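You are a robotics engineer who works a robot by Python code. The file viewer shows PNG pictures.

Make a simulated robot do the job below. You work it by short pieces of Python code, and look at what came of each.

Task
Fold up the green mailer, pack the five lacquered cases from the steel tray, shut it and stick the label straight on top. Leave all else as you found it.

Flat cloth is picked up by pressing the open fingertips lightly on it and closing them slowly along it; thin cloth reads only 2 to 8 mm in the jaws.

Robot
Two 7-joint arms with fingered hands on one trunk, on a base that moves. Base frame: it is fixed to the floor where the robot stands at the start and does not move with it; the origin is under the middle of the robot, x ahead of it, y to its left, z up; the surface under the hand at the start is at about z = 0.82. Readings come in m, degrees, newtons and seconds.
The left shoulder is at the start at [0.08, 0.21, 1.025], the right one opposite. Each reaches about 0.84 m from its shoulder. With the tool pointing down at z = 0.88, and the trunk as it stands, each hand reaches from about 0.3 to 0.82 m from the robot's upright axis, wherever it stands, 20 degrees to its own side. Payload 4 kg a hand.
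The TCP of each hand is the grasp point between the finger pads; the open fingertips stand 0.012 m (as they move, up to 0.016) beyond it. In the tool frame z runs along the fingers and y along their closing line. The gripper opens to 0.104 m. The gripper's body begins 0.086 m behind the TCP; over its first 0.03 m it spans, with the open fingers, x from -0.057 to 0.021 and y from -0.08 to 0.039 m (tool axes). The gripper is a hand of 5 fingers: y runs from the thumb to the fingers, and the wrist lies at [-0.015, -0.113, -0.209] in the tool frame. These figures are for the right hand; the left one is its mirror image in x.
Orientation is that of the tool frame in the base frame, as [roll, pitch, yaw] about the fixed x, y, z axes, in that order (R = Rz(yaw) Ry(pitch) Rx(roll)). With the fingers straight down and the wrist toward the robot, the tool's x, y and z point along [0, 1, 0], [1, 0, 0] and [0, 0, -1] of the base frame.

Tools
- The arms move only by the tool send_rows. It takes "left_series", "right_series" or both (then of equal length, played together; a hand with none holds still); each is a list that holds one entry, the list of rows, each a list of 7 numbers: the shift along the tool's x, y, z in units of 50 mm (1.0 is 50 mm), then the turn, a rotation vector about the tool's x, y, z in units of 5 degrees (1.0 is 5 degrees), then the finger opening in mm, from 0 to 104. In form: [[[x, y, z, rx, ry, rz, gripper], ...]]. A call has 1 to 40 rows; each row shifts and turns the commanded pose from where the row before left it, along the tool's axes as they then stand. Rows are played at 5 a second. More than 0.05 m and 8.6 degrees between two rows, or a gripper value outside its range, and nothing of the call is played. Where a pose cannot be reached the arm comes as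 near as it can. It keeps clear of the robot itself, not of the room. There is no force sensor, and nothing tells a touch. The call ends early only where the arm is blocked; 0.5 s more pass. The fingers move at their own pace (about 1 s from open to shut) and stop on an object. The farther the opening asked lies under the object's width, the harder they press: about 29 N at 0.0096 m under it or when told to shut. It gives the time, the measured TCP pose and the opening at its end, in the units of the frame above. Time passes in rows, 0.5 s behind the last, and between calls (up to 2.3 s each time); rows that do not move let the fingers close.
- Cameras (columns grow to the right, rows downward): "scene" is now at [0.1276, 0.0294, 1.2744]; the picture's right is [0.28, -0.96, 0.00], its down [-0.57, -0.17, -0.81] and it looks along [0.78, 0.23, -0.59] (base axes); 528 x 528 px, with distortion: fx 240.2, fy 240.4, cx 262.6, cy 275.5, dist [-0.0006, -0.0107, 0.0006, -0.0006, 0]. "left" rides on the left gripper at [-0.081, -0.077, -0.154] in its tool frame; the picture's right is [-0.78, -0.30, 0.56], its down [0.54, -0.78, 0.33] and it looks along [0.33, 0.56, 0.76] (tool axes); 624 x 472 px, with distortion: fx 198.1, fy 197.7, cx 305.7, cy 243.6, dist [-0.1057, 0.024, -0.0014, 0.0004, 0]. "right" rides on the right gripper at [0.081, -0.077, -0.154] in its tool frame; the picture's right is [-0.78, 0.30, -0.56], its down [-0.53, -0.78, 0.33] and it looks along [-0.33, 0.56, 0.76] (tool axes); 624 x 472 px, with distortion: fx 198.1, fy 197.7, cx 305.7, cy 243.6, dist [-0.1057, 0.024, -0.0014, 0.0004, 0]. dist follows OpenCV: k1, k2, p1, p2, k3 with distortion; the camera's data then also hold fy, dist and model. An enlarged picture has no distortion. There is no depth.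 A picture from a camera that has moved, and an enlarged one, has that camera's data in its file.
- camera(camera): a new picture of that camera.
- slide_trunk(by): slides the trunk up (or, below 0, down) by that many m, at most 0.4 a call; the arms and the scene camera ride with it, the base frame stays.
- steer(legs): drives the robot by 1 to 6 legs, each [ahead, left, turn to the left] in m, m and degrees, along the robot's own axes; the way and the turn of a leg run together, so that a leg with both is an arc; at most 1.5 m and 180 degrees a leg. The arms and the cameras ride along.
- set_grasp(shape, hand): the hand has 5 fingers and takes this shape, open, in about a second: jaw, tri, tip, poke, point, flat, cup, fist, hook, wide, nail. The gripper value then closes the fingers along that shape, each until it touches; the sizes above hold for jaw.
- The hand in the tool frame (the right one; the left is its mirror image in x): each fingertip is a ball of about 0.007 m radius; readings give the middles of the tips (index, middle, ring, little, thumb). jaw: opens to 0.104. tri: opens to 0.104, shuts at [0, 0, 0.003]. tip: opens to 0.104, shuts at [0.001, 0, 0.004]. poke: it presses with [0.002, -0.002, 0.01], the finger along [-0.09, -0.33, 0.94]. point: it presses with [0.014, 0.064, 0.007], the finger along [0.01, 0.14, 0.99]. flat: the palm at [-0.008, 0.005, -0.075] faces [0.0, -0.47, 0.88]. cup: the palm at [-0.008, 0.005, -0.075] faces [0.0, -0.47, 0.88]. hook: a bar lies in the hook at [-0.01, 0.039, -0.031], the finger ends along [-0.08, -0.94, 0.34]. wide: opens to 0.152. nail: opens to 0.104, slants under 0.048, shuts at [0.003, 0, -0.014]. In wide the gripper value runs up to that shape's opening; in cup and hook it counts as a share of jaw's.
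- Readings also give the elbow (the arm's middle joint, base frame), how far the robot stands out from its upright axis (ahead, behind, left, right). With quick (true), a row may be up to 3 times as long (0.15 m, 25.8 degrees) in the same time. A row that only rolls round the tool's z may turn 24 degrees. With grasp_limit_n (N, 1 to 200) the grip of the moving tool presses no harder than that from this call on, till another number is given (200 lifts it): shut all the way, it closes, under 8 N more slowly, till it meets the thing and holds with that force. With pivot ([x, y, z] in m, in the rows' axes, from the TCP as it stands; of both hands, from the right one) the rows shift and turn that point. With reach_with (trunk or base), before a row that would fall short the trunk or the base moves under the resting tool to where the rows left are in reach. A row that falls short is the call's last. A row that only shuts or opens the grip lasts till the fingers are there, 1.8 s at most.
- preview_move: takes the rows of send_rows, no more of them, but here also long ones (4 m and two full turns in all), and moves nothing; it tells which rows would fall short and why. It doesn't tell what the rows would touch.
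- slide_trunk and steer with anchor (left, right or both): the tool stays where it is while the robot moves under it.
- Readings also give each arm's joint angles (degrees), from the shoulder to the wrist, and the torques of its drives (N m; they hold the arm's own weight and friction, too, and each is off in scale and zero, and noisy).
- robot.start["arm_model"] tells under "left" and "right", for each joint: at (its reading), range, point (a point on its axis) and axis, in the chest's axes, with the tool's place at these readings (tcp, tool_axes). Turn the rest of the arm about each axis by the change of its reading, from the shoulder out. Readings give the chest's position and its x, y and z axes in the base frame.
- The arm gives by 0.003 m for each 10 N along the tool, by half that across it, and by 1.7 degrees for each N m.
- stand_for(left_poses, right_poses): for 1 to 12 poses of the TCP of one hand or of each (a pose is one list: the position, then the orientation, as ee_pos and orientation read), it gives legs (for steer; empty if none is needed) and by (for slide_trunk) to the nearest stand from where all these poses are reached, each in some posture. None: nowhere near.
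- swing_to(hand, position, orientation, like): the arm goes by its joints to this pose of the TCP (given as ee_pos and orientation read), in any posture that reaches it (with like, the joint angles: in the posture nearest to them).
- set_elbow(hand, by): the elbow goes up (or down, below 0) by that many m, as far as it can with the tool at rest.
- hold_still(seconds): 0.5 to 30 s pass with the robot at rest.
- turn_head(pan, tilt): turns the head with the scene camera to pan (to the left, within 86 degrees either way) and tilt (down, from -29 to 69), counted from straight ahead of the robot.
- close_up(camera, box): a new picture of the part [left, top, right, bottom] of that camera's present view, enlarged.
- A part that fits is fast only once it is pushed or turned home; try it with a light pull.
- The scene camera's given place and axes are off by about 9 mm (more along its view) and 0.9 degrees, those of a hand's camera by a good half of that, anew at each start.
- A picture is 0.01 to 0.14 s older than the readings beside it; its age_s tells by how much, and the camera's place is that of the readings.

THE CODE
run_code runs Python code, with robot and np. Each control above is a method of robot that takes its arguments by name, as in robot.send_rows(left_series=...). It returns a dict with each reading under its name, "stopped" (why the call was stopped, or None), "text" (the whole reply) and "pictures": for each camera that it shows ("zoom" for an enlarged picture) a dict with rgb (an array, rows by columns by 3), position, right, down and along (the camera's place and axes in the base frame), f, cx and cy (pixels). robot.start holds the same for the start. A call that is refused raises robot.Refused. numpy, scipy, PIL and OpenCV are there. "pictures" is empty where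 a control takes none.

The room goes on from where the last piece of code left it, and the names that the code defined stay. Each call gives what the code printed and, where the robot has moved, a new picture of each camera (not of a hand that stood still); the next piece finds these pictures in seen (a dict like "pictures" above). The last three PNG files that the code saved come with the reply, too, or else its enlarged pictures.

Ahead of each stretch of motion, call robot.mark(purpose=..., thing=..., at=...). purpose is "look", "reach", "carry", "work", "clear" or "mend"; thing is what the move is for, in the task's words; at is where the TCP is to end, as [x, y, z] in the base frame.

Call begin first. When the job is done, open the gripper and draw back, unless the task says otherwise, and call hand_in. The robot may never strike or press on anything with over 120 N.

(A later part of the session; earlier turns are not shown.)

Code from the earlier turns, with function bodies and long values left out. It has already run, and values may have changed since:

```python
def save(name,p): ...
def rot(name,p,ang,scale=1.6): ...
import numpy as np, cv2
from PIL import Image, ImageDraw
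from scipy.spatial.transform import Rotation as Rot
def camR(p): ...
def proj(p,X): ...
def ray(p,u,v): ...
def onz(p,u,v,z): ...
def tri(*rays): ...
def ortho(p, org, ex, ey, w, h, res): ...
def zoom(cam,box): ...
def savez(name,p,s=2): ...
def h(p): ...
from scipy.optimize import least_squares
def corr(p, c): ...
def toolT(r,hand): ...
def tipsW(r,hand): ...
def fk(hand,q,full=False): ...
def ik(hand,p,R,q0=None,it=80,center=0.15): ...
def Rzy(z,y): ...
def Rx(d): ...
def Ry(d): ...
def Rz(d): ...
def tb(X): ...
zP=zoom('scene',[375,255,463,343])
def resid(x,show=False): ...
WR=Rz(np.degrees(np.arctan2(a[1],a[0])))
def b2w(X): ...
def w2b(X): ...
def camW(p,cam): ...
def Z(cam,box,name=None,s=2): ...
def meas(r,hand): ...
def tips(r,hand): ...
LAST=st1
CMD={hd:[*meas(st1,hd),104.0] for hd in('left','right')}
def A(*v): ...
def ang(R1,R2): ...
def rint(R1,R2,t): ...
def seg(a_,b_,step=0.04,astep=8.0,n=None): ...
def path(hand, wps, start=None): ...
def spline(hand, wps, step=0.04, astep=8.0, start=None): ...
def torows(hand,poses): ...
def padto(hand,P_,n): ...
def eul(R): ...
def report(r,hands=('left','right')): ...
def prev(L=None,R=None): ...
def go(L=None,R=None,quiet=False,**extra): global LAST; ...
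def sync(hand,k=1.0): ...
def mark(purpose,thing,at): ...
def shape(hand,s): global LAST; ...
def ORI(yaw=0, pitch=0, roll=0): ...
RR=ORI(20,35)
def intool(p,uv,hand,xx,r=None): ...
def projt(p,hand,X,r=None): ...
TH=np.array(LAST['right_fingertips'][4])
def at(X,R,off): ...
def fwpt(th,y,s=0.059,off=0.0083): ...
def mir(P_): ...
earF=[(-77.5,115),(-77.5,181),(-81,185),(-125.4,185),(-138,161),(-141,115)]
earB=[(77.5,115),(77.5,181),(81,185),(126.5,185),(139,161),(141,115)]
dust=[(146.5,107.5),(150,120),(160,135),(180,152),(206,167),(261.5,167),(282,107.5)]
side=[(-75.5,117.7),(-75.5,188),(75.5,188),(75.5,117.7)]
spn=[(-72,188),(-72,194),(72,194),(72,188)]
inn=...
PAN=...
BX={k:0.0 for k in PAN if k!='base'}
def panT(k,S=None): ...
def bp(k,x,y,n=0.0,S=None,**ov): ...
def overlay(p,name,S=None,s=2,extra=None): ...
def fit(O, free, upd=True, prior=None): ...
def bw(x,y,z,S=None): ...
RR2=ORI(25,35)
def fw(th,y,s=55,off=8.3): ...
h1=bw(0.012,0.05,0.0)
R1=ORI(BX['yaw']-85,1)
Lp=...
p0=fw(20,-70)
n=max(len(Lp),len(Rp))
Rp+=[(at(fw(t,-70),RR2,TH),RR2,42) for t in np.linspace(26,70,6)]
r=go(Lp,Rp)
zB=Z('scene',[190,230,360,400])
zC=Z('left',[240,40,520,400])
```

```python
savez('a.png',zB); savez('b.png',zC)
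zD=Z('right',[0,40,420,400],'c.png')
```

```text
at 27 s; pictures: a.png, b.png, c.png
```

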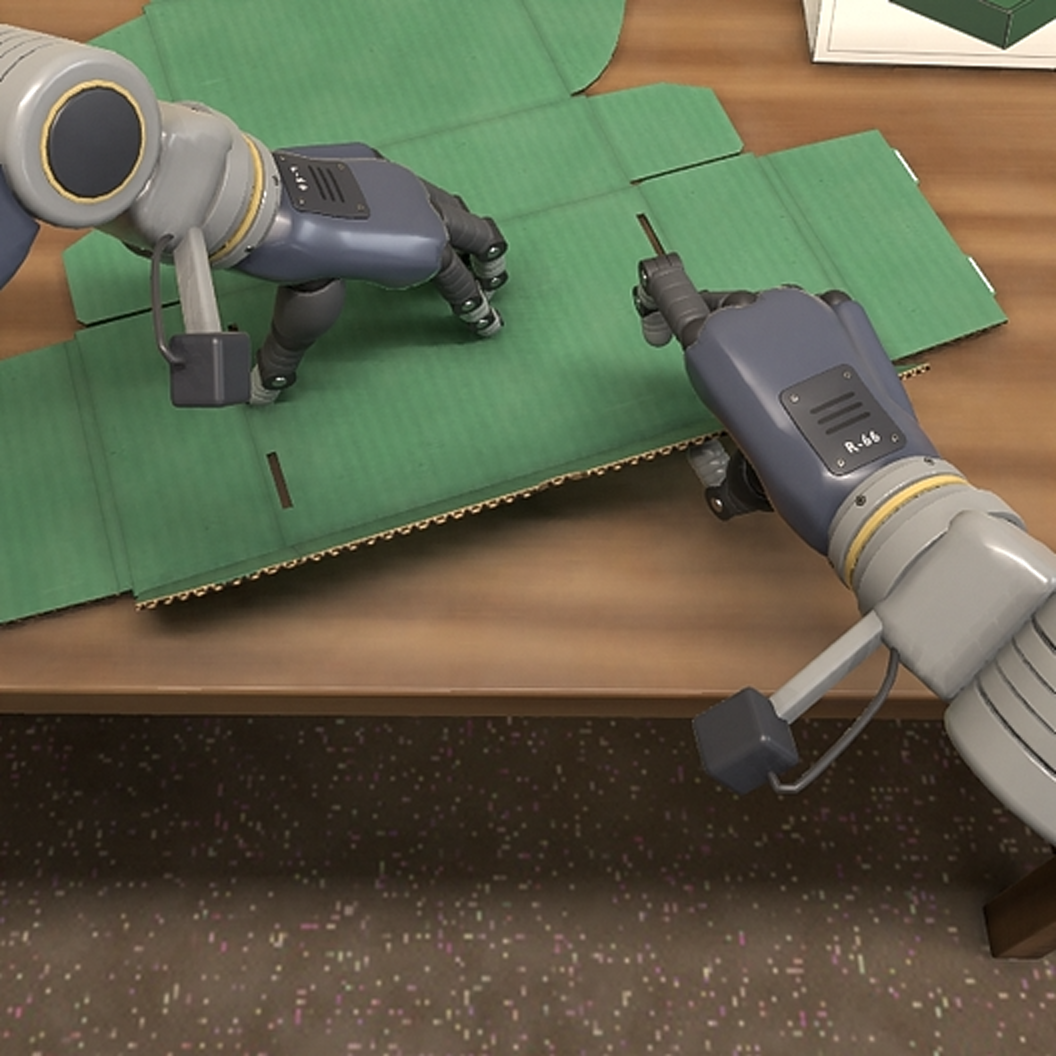

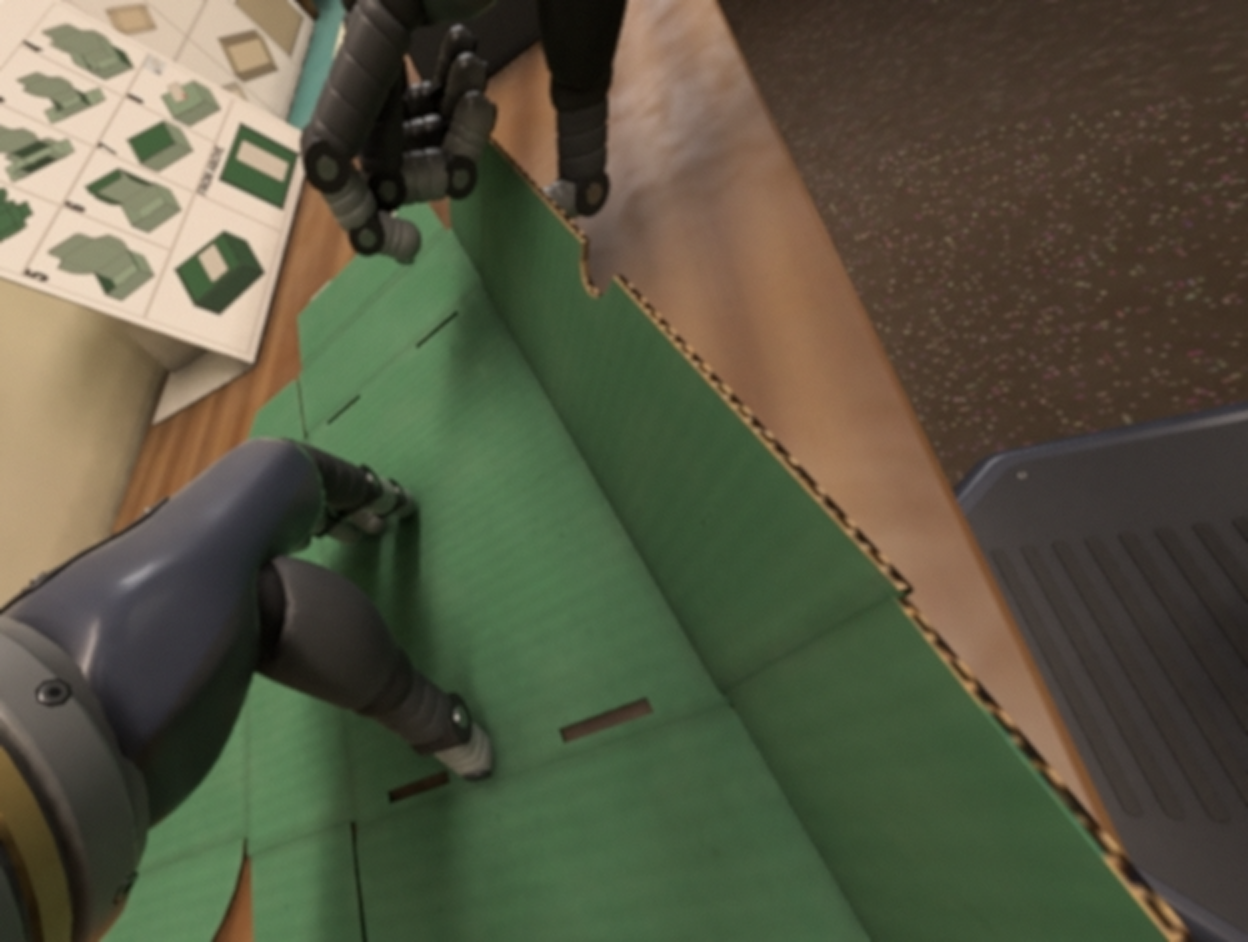

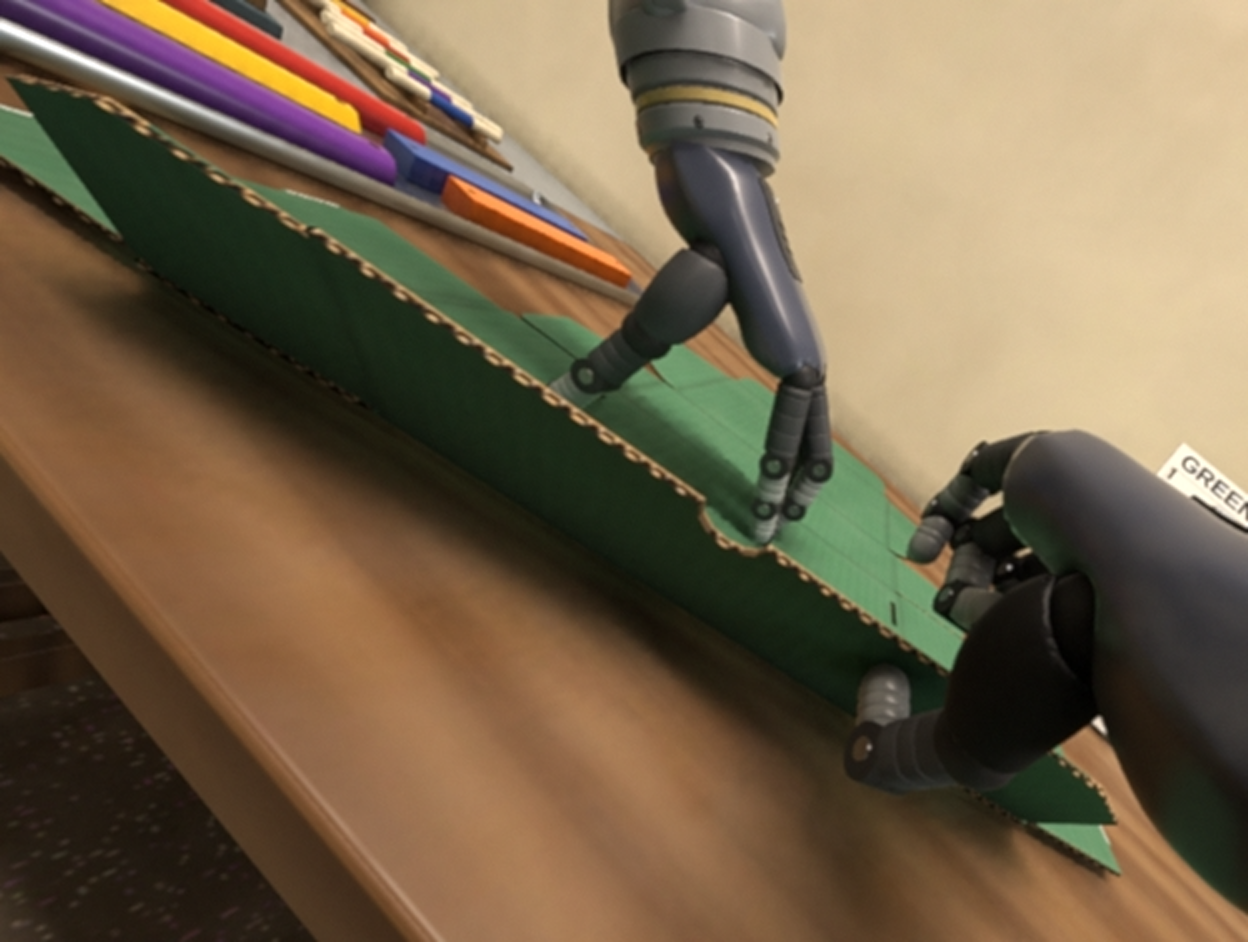

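```python
O=[(zB,(279,479),'base',(-39.5,112,1)),(zB,(1007,321),'iR',(-68.4,-261,1)),(zB,(878,129),'iR',(68.4,-261,1)),(zB,(632,183),'base',(76,-116,1)),(zB,(572,93),'lid',(145,-107.5,1)),
(zC,(607,720),'base',(-39.5,112,1)),(zC,(437,330),'base',(-39.5,-112,1)),(zC,(344,409),'base',(39.5,-112,1)),(zC,(353,822),'base',(76,116,1)),(zC,(908,590),'F',(-143,115)),(zC,(620,279),'F',(-143,10.5)),(zC,(245,840),'lid',(145,107.5,1)),
(zD,(703,498),'F',(-143,10.5)),(zD,(770,548),'F',(-143,-10.5)),(zD,(1120,873),'iR',(-68.4,-261)),(zD,(320,232),'F',(-143,115))]
fit(O,['x','y','z','yaw','rx','ry','F','B'])
def jac(hand,r):
    q=r[hand+'_joint angles']; pp,RR_,P_,A_=fk(hand,q,True); return np.cross(A_,pp-P_).T,A_.T,P_,A_,pp,RR_
def gfeat(hand,q):
    pp,RR_,P_,A_=fk(hand,q,True); F=np.zeros((7,4))
    pts_=[(P_[3],3),(P_[5],5),(pp,7),(pp+RR_[:,1]*0.1,7)]
    for j,(X,nj) in enumerate(pts_):
        for i in range(nj): F[i,j]=np.cross(A_[i],X-P_[i])[2]*9.81
    return F
FREE=[('left',[55.4,76.5,-29.2,97.5,58.9,-115.4,13.6],[0.24,12.72,2.08,-0.57,-0.28,0.81,0.01]),('right',[-26.2,72.1,3.3,73.2,-18.6,-109.4,12.3],[1.08,16.98,1.59,3.65,-0.34,0.79,-0.07]),
('left',[49.0,39.0,-79.4,91.5,60.8,-68.3,-38.8],[0.2,8.36,2.93,2.86,0.42,0.49,-0.09]),('right',[-7.7,-51.6,-8.3,114.0,-31.2,10.0,22.5],[0.84,-1.94,1.39,6.97,-0.03,0.96,-0.02]),
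('right',[-10,-37,-8,104,-30,6,24],[1.69,0.79,1.08,6.92,-0.1,1.13,-0.13]),('right',[-38,-26,12,113,-15,-17,22],[0.32,2.74,2.18,7.2,-0.23,1.05,-0.06]),('right',[-26,-33,1,115,-24,-11,25],[0.23,1.74,2.14,7.09,-0.12,0.87,0.0]),('right',[-11,-47,-6,112,-28,8,23],[0.7,-0.9,1.56,6.54,-0.06,1.01,0.0])]
def fitg():
    global GM,GO
    M=[];y=[]
    for hd,q,t in FREE:
        E=np.zeros((7,14)); k=0 if hd=='left' else 7; E[:,k:k+7]=np.eye(7); M.append(np.hstack([gfeat(hd,q),E])); y+=list(t)
    M=np.vstack(M); Mp=np.vstack([M,np.hstack([np.zeros((14,4)),np.eye(14)*0.7])]); x=np.linalg.lstsq(Mp,np.array(y+[0]*14),rcond=None)[0]; GM=x[:4]; GO={'left':x[4:11],'right':x[11:]}
    return (M@x-y).reshape(-1,7).std(0)
print(fitg(),GM)
def force(hand,r=None,off=(0,0,0)):
    # force that the hand puts on the world, W axes
    r=r or LAST; q=r[hand+'_joint angles']; pp,RR_,P_,A_=fk(hand,q,True); J=np.cross(A_,pp+RR_@np.array(off,float)-P_)
    t=np.array(r[hand+'_joint torques'])-gfeat(hand,q)@GM-GO[hand]; w=1/np.array([.5,.6,.4,.35,.15,.15,.08])
    F=np.linalg.lstsq(J*w[:,None],t*w,rcond=None)[0]; Ch=np.array(r['chest axes']).T
    return (WR.T@Ch@F).round(1)
print(force('left'),force('right',off=TH))
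```

```text
{'x': 49.7, 'y': -1.5, 'z': 5.2, 'yaw': 17.7, 'rx': -0.2, 'ry': 2.7, 'F': 58.9, 'B': 3.6} res mm [1.4 1.5 0.5 0.7 1.4 1.  1.6 1.1 0.4 2.  3.6 1.5 1.3 1.5 1.4 2.5]
[0.4227 0.1232 0.2389 0.2596 0.0582 0.1517 0.0464] [ 2.2071  1.2521  0.8737 -0.1483]
[ -2.2  -0.7 -13.1] [3.8 3.5 3.5]
at 27 s; pictures: none, as the robot has not moved
```

```python
BX.update(z=2.0,rx=0,ry=0,B=0)
mark('work','green mailer front wall',at(fw(122,-70),RR2,TH))
Lp=path('left',[(CMD['left'][0]+A(0,0,-0.005),None,104,0.0025)])
Rp=[tuple(CMD['right'])]+[(at(fw(t,-70),ORI(25,35-10*(t-76)/46),TH),ORI(25,35-10*(t-76)/46),42) for t in np.linspace(76,122,7)]
r=go(Lp,Rp); print(tips(r,'left'),tips(r,'right')[4]); print(force('left'),force('right',off=TH))
zB=Z('scene',[190,230,360,400]); overlay(zB,'a.png',dict(BX,F=122))
zC=Z('left',[240,40,520,400]); overlay(zC,'b.png',dict(BX,F=122))
```

```text
left p [0.0468 0.0481 0.0109] err mm [ 4.2 -1.7 10.9] rot [-1.4 -0.9  0.7] gap 0.1007 q [ 34.  42. -74.  77.  63. -57. -38.] tq [-0.8, 4.83, -2.5, -0.86, -0.45, -2.27, -0.18]
right p [ 0.0496 -0.071   0.0558] err mm [-1.5  0.9  4.1] rot [0.3 0.  0.1] gap 0.0433 q [-106.  -35.   71.  102.    8.  -30.   28.] tq [1.77, -2.24, 5.06, 5.52, -0.64, 0.95, -0.18]
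[[ 0.0623 -0.0074  0.011 ]
 [ 0.0803 -0.0048  0.0094]
 [ 0.0937  0.0028  0.0136]
 [ 0.1074  0.0113  0.0326]
 [ 0.0251  0.1062  0.0093]] [ 0.0205 -0.0838  0.0571]
[ -6.1   1.9 -15.6] [ 1.7 -0.3 -0.7]
at 29 s; pictures: scene, right, left, a.png, b.png
```

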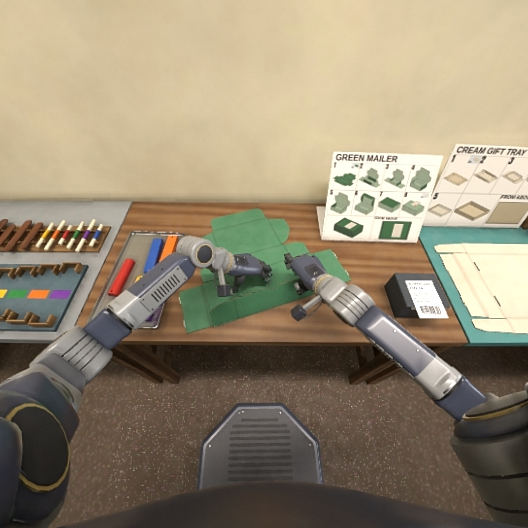

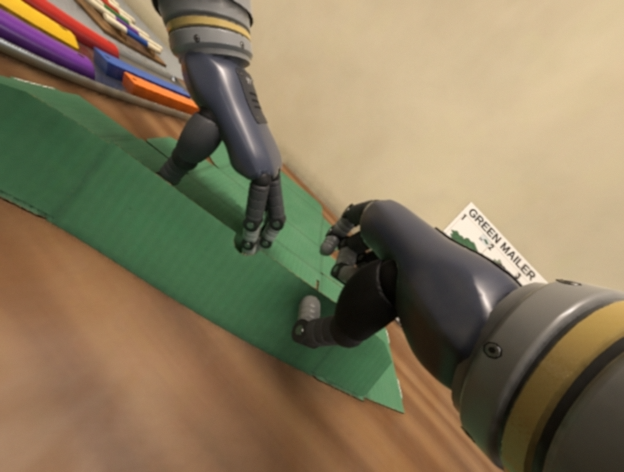

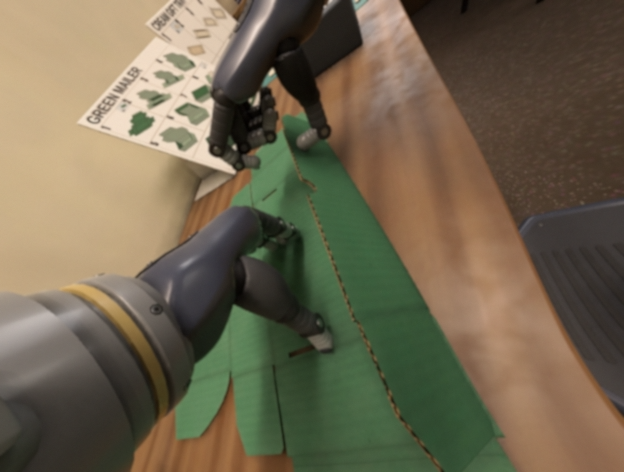

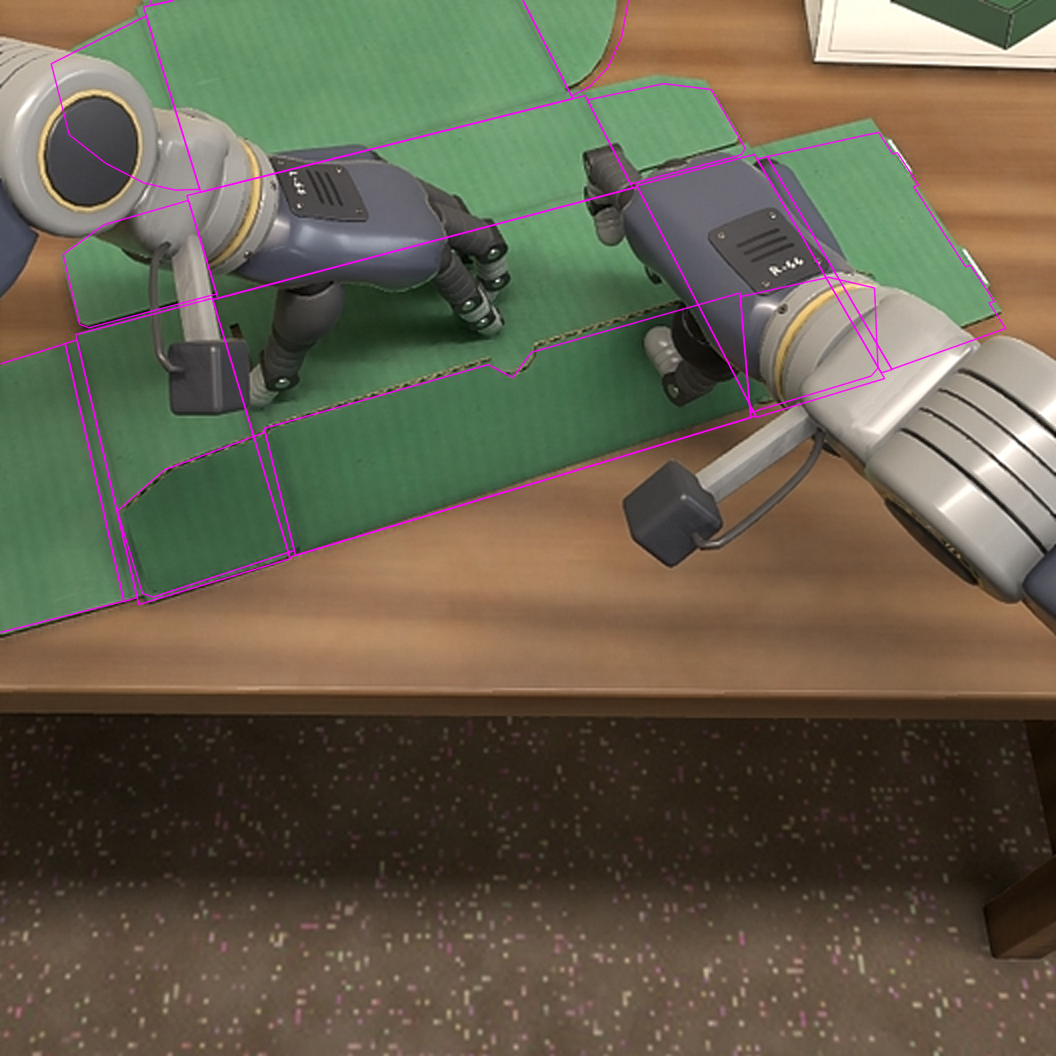

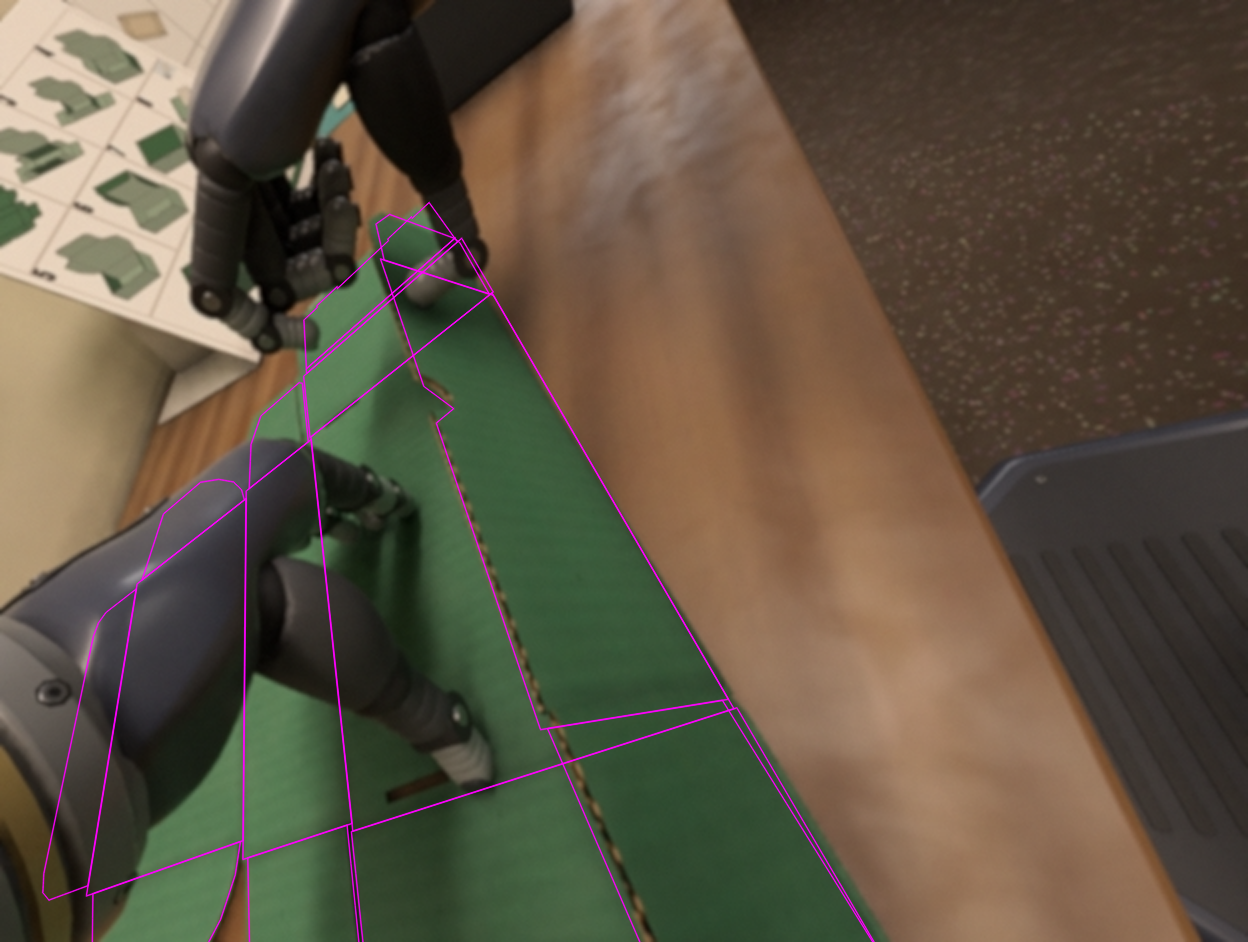

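```python
BX.update(x=52,yaw=18.7,F=90)
Rs=ORI(35,35)
mark('reach','green mailer front right ear',at(bw(-0.098,-0.168,0.05),Rs,TH))
Rp=spline('right',[(at(bw(-0.092,-0.085,0.055),ORI(27,30),TH),ORI(27,30),42),(at(bw(-0.102,-0.13,0.052),ORI(31,33),TH),ORI(31,33),42),(at(bw(-0.098,-0.168,0.05),Rs,TH),Rs,42)],step=0.025)
r=go(None,Rp); print(force('left'),force('right',off=TH))
zB=Z('scene',[190,230,360,400],'a.png')
zC=Z('left',[240,40,520,400],'b.png')
```

```text
right p [ 0.0398 -0.1771  0.0569] err mm [-0.6 -2.2  2.6] rot [-0.   0.2  0.1] gap 0.0429 q [-98. -62.  56.  94.  22.  10.  30.] tq [0.97, -5.9, 6.28, 4.53, 0.06, 0.89, -0.1]
[ -6.8   2.9 -15.1] [-0.9  0.1 -0. ]
at 31 s; pictures: scene, right, a.png, b.png
```

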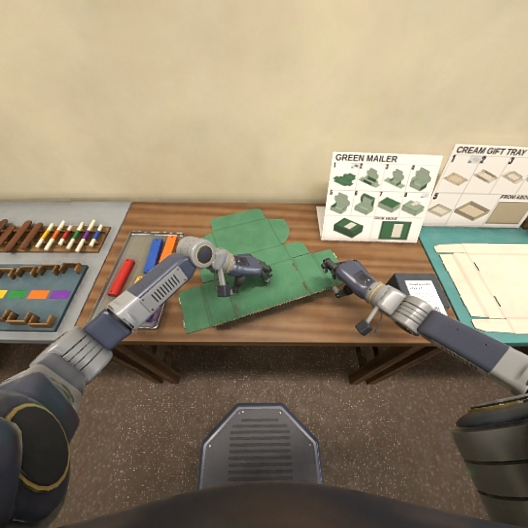

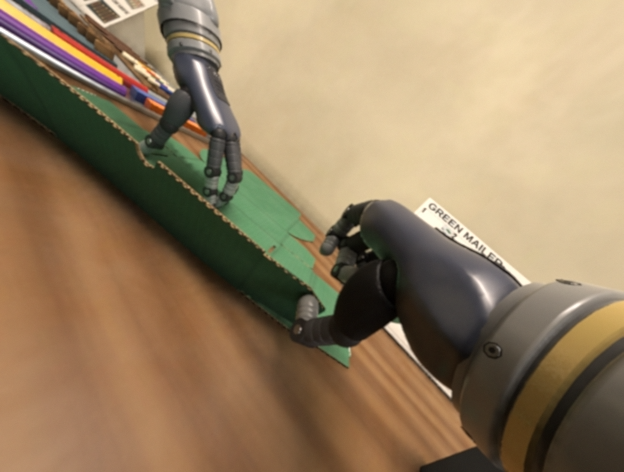

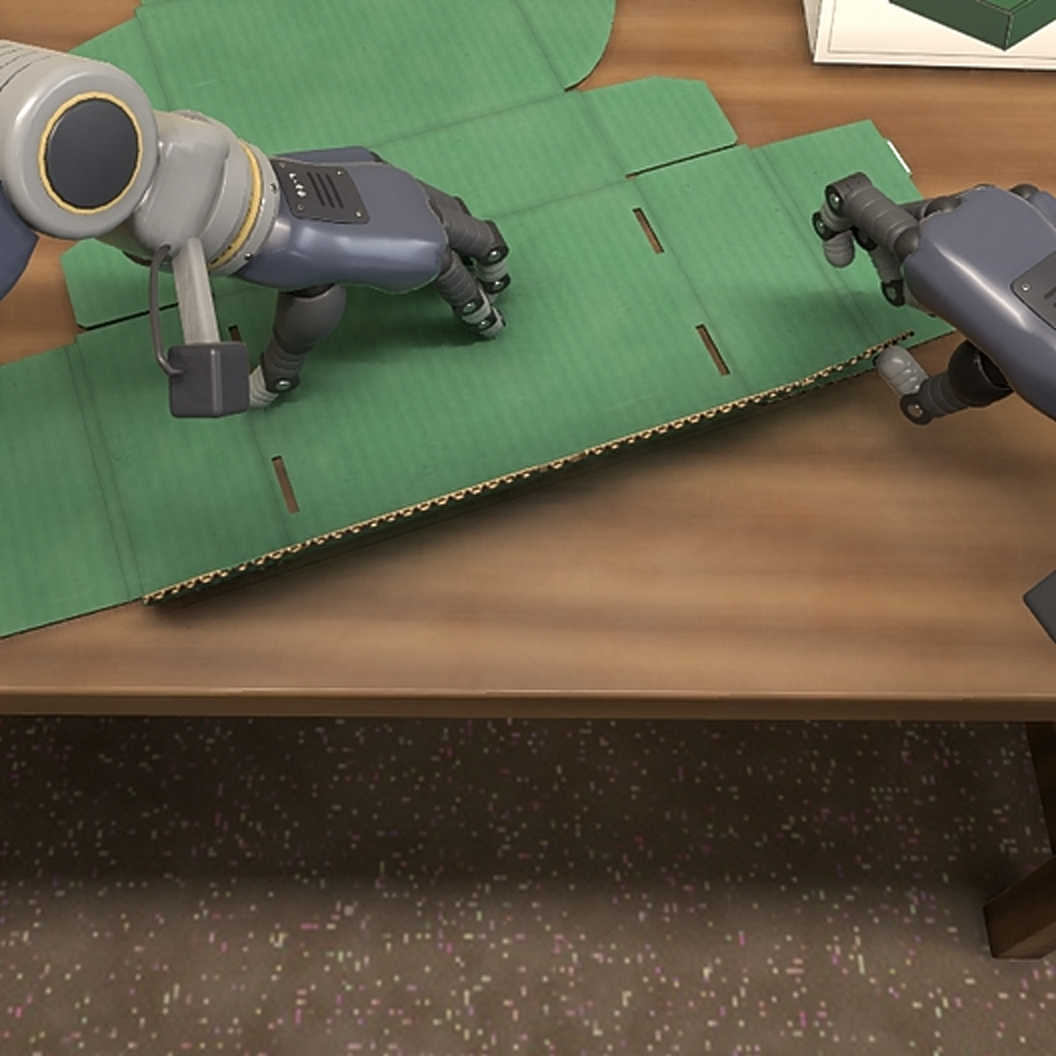

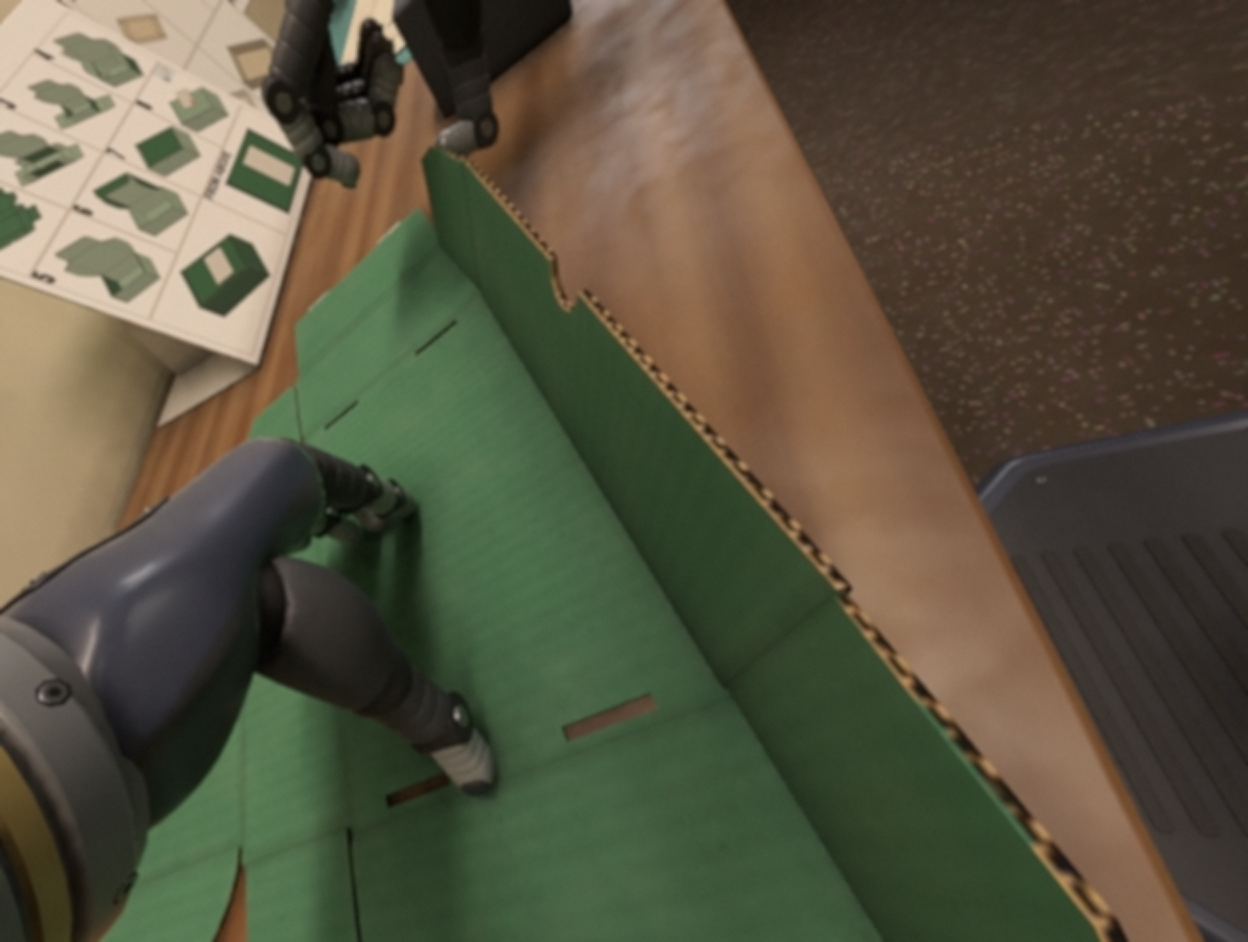

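```python
O=[(zB,(286,484),'base',(-39.5,112,1)),(zB,(713,350),'base',(-39.5,-112,1)),(zB,(649,230),'base',(39.5,-112,1)),(zB,(870,119),'iR',(68.4,-261,1)),(zB,(565,89),'lid',(145,-107.5,1)),(zB,(144,600),'eFL',(-125.4,185)),(zB,(913,333),'eFR',(-125.4,-185)),
(zC,(610,717),'base',(-39.5,112,1)),(zC,(436,338),'base',(-39.5,-112,1)),(zC,(342,415),'base',(39.5,-112,1)),(zC,(350,830),'base',(76,116,1)),(zC,(847,587),'F',(-143,115)),(zC,(584,293),'F',(-143,10.5)),(zC,(553,256),'F',(-143,-10.5))]
fit(O,['x','y','z','yaw','F','eFL','eFR'])
print(LAST['right_elbow'],b2w(LAST['right_elbow']),b2w(LAST['left_elbow']))
pp,RR_,P_,A_=fk('right',LAST['right_joint angles'],True); print(b2w(P_@np.array(LAST['chest axes'])+LAST['chest position']))
zPw=camW(zP,'scene'); zR0=Z('right',[380,380,624,472])
for z in (0.06,0.07,0.08): print(z,[onz(zPw,*h(u),z).round(3) for u in [(245,228),(720,232),(388,622),(908,630)]])
print(onz(zPw,*h((116,385)),0))
```

```text
{'x': 51.9, 'y': -2.2, 'z': 3.1, 'yaw': 19.1, 'F': 67.7, 'eFL': 0.8, 'eFR': 6.5} res mm [1.5 0.7 0.4 0.4 1.3 0.1 1.2 1.  0.4 1.  0.8 0.1 1.4 1.1]
[0.2962, -0.0378, 1.1102] [-0.3586 -0.4559  0.2902] [-0.2181  0.3557  0.1985]
[[-0.3773 -0.19    0.4942]
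 [-0.3772 -0.1898  0.4242]
 [-0.3669 -0.2681  0.3812]
 [-0.3585 -0.4584  0.2903]
 [-0.287  -0.4     0.257 ]
 [-0.1282 -0.3116  0.1645]
 [-0.0736 -0.2736  0.1428]]
0.06 [array([ 0.059, -0.38 ,  0.06 ]), array([ 0.057, -0.5  ,  0.06 ]), array([-0.05 , -0.376,  0.06 ]), array([-0.054, -0.496,  0.06 ])]
0.07 [array([ 0.052, -0.373,  0.07 ]), array([ 0.05 , -0.491,  0.07 ]), array([-0.055, -0.369,  0.07 ]), array([-0.059, -0.487,  0.07 ])]
0.08 [array([ 0.046, -0.366,  0.08 ]), array([ 0.043, -0.482,  0.08 ]), array([-0.06 , -0.362,  0.08 ]), array([-0.063, -0.478,  0.08 ])]
[ 0.05  -0.371  0.   ]
at 31 s; pictures: 064_zoom.png
```

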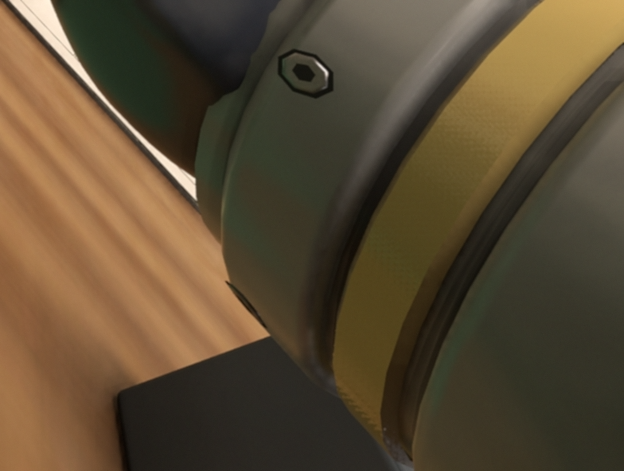

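```python
FREE.append(('right',LAST['right_joint angles'],LAST['right_joint torques'])); print(fitg())
sync('right',0.6)
def O2(t): return ORI(22,35-17*np.clip((t-66)/94,0,1))
Rp=spline('right',[(at(bw(-0.108,-0.125,0.047),ORI(28,35),TH),ORI(28,35),42),(at(fw(64,-80),O2(64),TH),O2(64),42)],step=0.025)
Rp+=[(at(fw(t,-75,54),O2(t),TH),O2(t),42) for t in np.linspace(76,160,8)]
prev(None,Rp)
def ikpath(hand,P_,q0=None,r=None):
    r=r or LAST; Ch=np.array(r['chest axes']).T; q=np.array(q0 if q0 is not None else r[hand+'_joint angles']); out=[]
    for p,R,g in P_:
        q,e,ea=ik(hand,Ch.T@(w2b(p)-r['chest position']),Ch.T@WR@R,q,it=30); out.append((q.round(),round(e,3),round(ea,1)))
    return out
print(ikpath('right',Rp[-1:],[-20,10,0,90,-20,-60,20]))
```

```text
[0.4028 0.1417 0.2226 0.2604 0.0586 0.1466 0.0471]
every row is in reach
right fingertips at the last pose, as now bent (base frame): [[0.868, 0.165, 0.866], [0.828, 0.154, 0.887], [0.823, 0.138, 0.894], [0.82, 0.126, 0.9], [0.814, 0.166, 0.849]]
[(array([-11.,   6.,   3.,  92.,  17., -46., -21.]), np.float64(0.0), np.float64(0.0))]
at 31 s; pictures: scene
```

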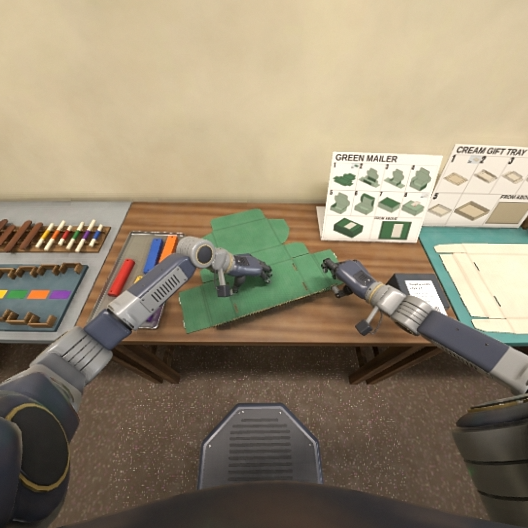

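```python
mark('work','green mailer front wall',Rp[-1][0])
r=go(None,Rp); print(force('left'),force('right',off=TH),tips(r,'right')[4])
zB=Z('scene',[190,230,360,400]); overlay(zB,'a.png',dict(BX,F=160,eFR=0))
zC=Z('left',[240,40,520,400]); overlay(zC,'b.png',dict(BX,F=160,eFR=0))
```

```text
right p [ 0.0785 -0.0717  0.0353] err mm [-3.  -0.3 11.2] rot [-0.  -0.2 -0.3] gap 0.0423 q [-65.  13.  67.  94.  15. -50. -33.] tq [-0.46, 6.23, 0.1, -0.87, -0.09, 0.11, -0.01]
[ -8.1   1.8 -13.8] [ 11.8   6.3 -19.5] [ 0.0498 -0.0832  0.0419]
at 35 s; pictures: scene, right, a.png, b.png
```

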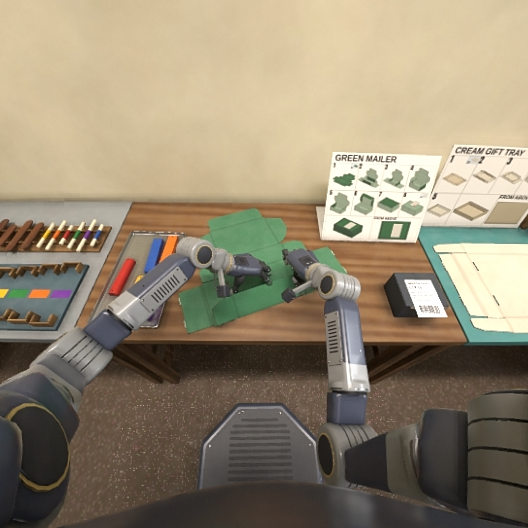

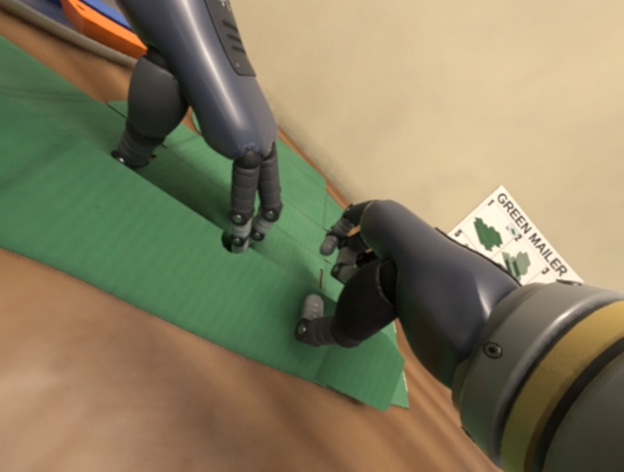

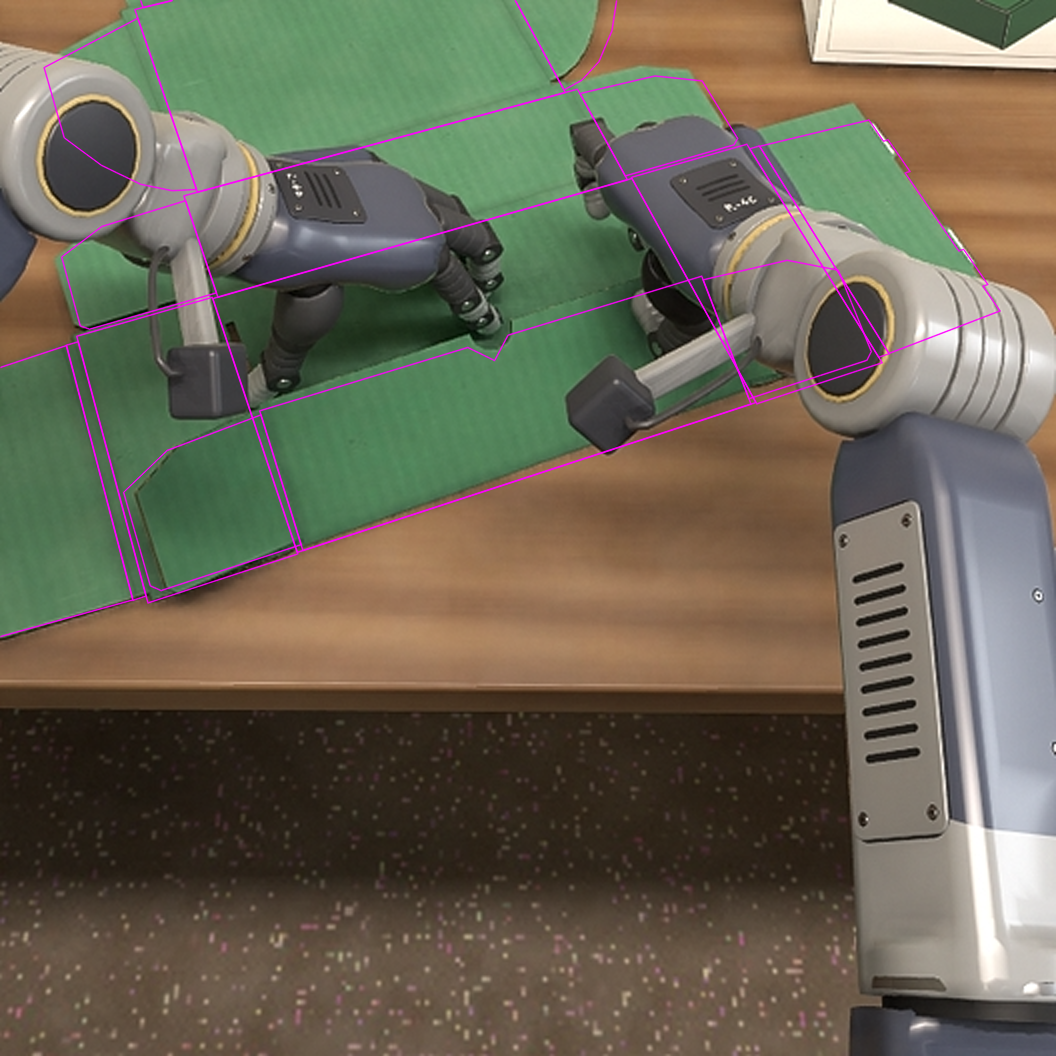

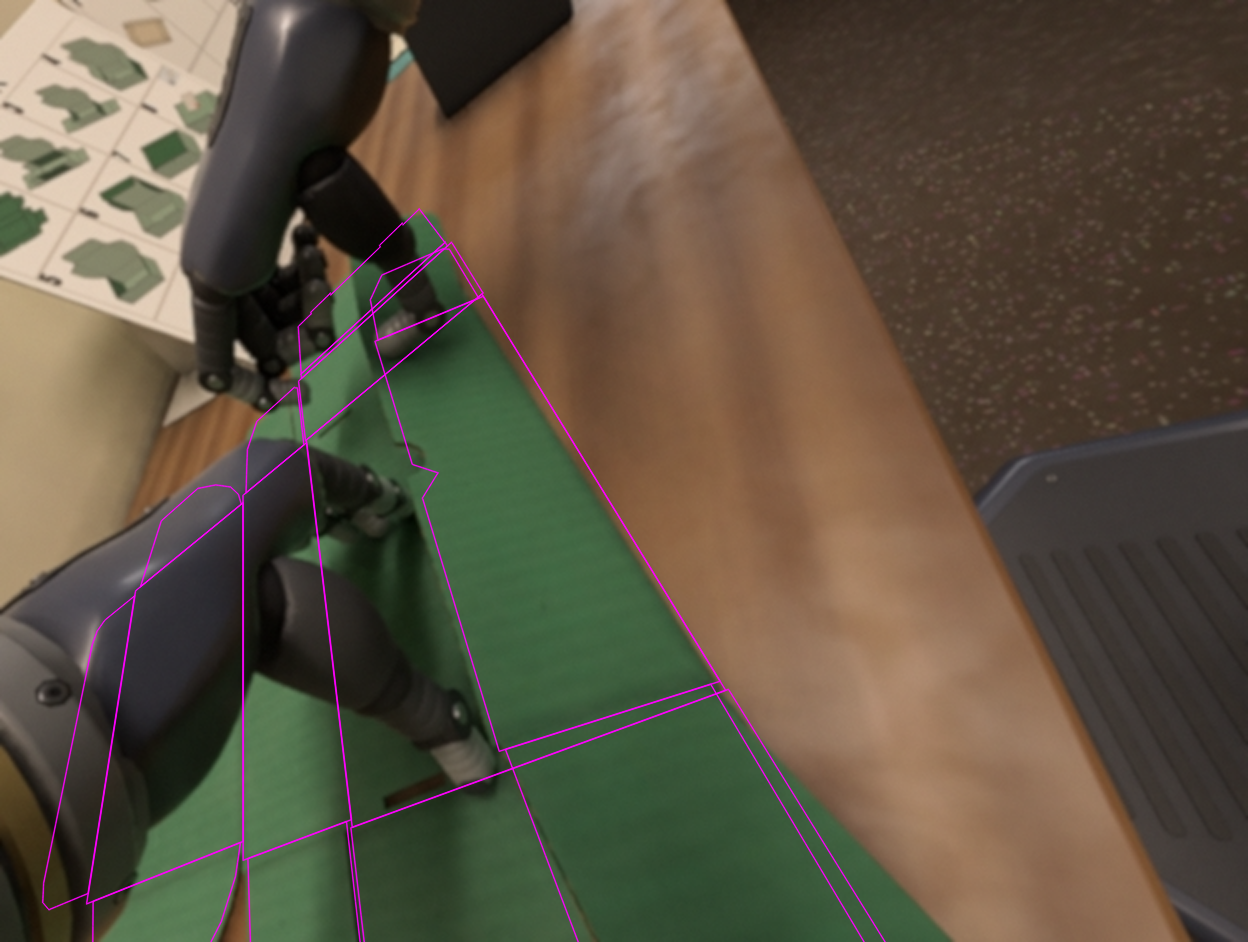

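```python
fit([(zB,(854,102),'iR',(68.4,-261,1)),(zB,(551,79),'lid',(145,-107.5,1)),(zB,(57,262),'eBL',(126.5,185,1)),(zB,(300,549),'F',(-74.7,115,-1)),(zB,(470,337),'F',(-143,10.5)),(zC,(396,442),'F',(-143,-10.5)),(zC,(237,858),'lid',(145,107.5,1))],['x','y','yaw','F'])
TH104=A(-0.0005,-0.0592,0.0019); IX104=A(0.0013,0.0577,0.0033)
Rs=ORI(40,22)
mark('reach','green mailer front right ear',at(bw(-0.108,-0.165,0.045),Rs,TH104))
Rp=[(at(fw(t,-78,56),O2(160),TH),O2(160),42) for t in (140,120,100)]
Rp+=spline('right',[(at(bw(-0.102,-0.10,0.056),ORI(27,20),TH),ORI(27,20),44),(at(bw(-0.108,-0.165,0.045),Rs,TH104),Rs,104)],step=0.02,start=Rp[-1])
r=go(None,Rp); print(force('left'),force('right',off=TH),tips(r,'right'),r['right_fingertips'])
zB=Z('scene',[190,230,360,400],'a.png')
zC=Z('left',[240,40,520,400],'b.png')
```

```text
{'x': 56.1, 'y': 0.5, 'yaw': 20.8, 'F': 144.1} res mm [1.3 2.1 3.1 2.3 0.6 0.2 1.3]
right p [ 0.0574 -0.1571  0.069 ] err mm [ 2.3 -0.1  0.1] rot [-0.1  0.1 -0. ] gap 0.0968 q [-103.  -26.  102.   95.   65.  -53.  -46.] tq [0.94, -3.69, 4.43, 5.66, 0.72, 0.59, -0.06]
[ -2.7  -1.7 -16.6] [ 0.1 -0.   0.2] [[ 0.0987 -0.1223  0.0886]
 [ 0.0474 -0.1769  0.1112]
 [ 0.0528 -0.1934  0.1171]
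 [ 0.0576 -0.2055  0.1239]
 [ 0.0152 -0.1926  0.0456]] [[0.0001, 0.0574, 0.002], [-0.0088, -0.0032, -0.0468], [-0.0249, -0.007, -0.0547], [-0.0373, -0.0082, -0.0625], [-0.0001, -0.0599, 0.0011]]
at 39 s; pictures: scene, right, a.png, b.png
```

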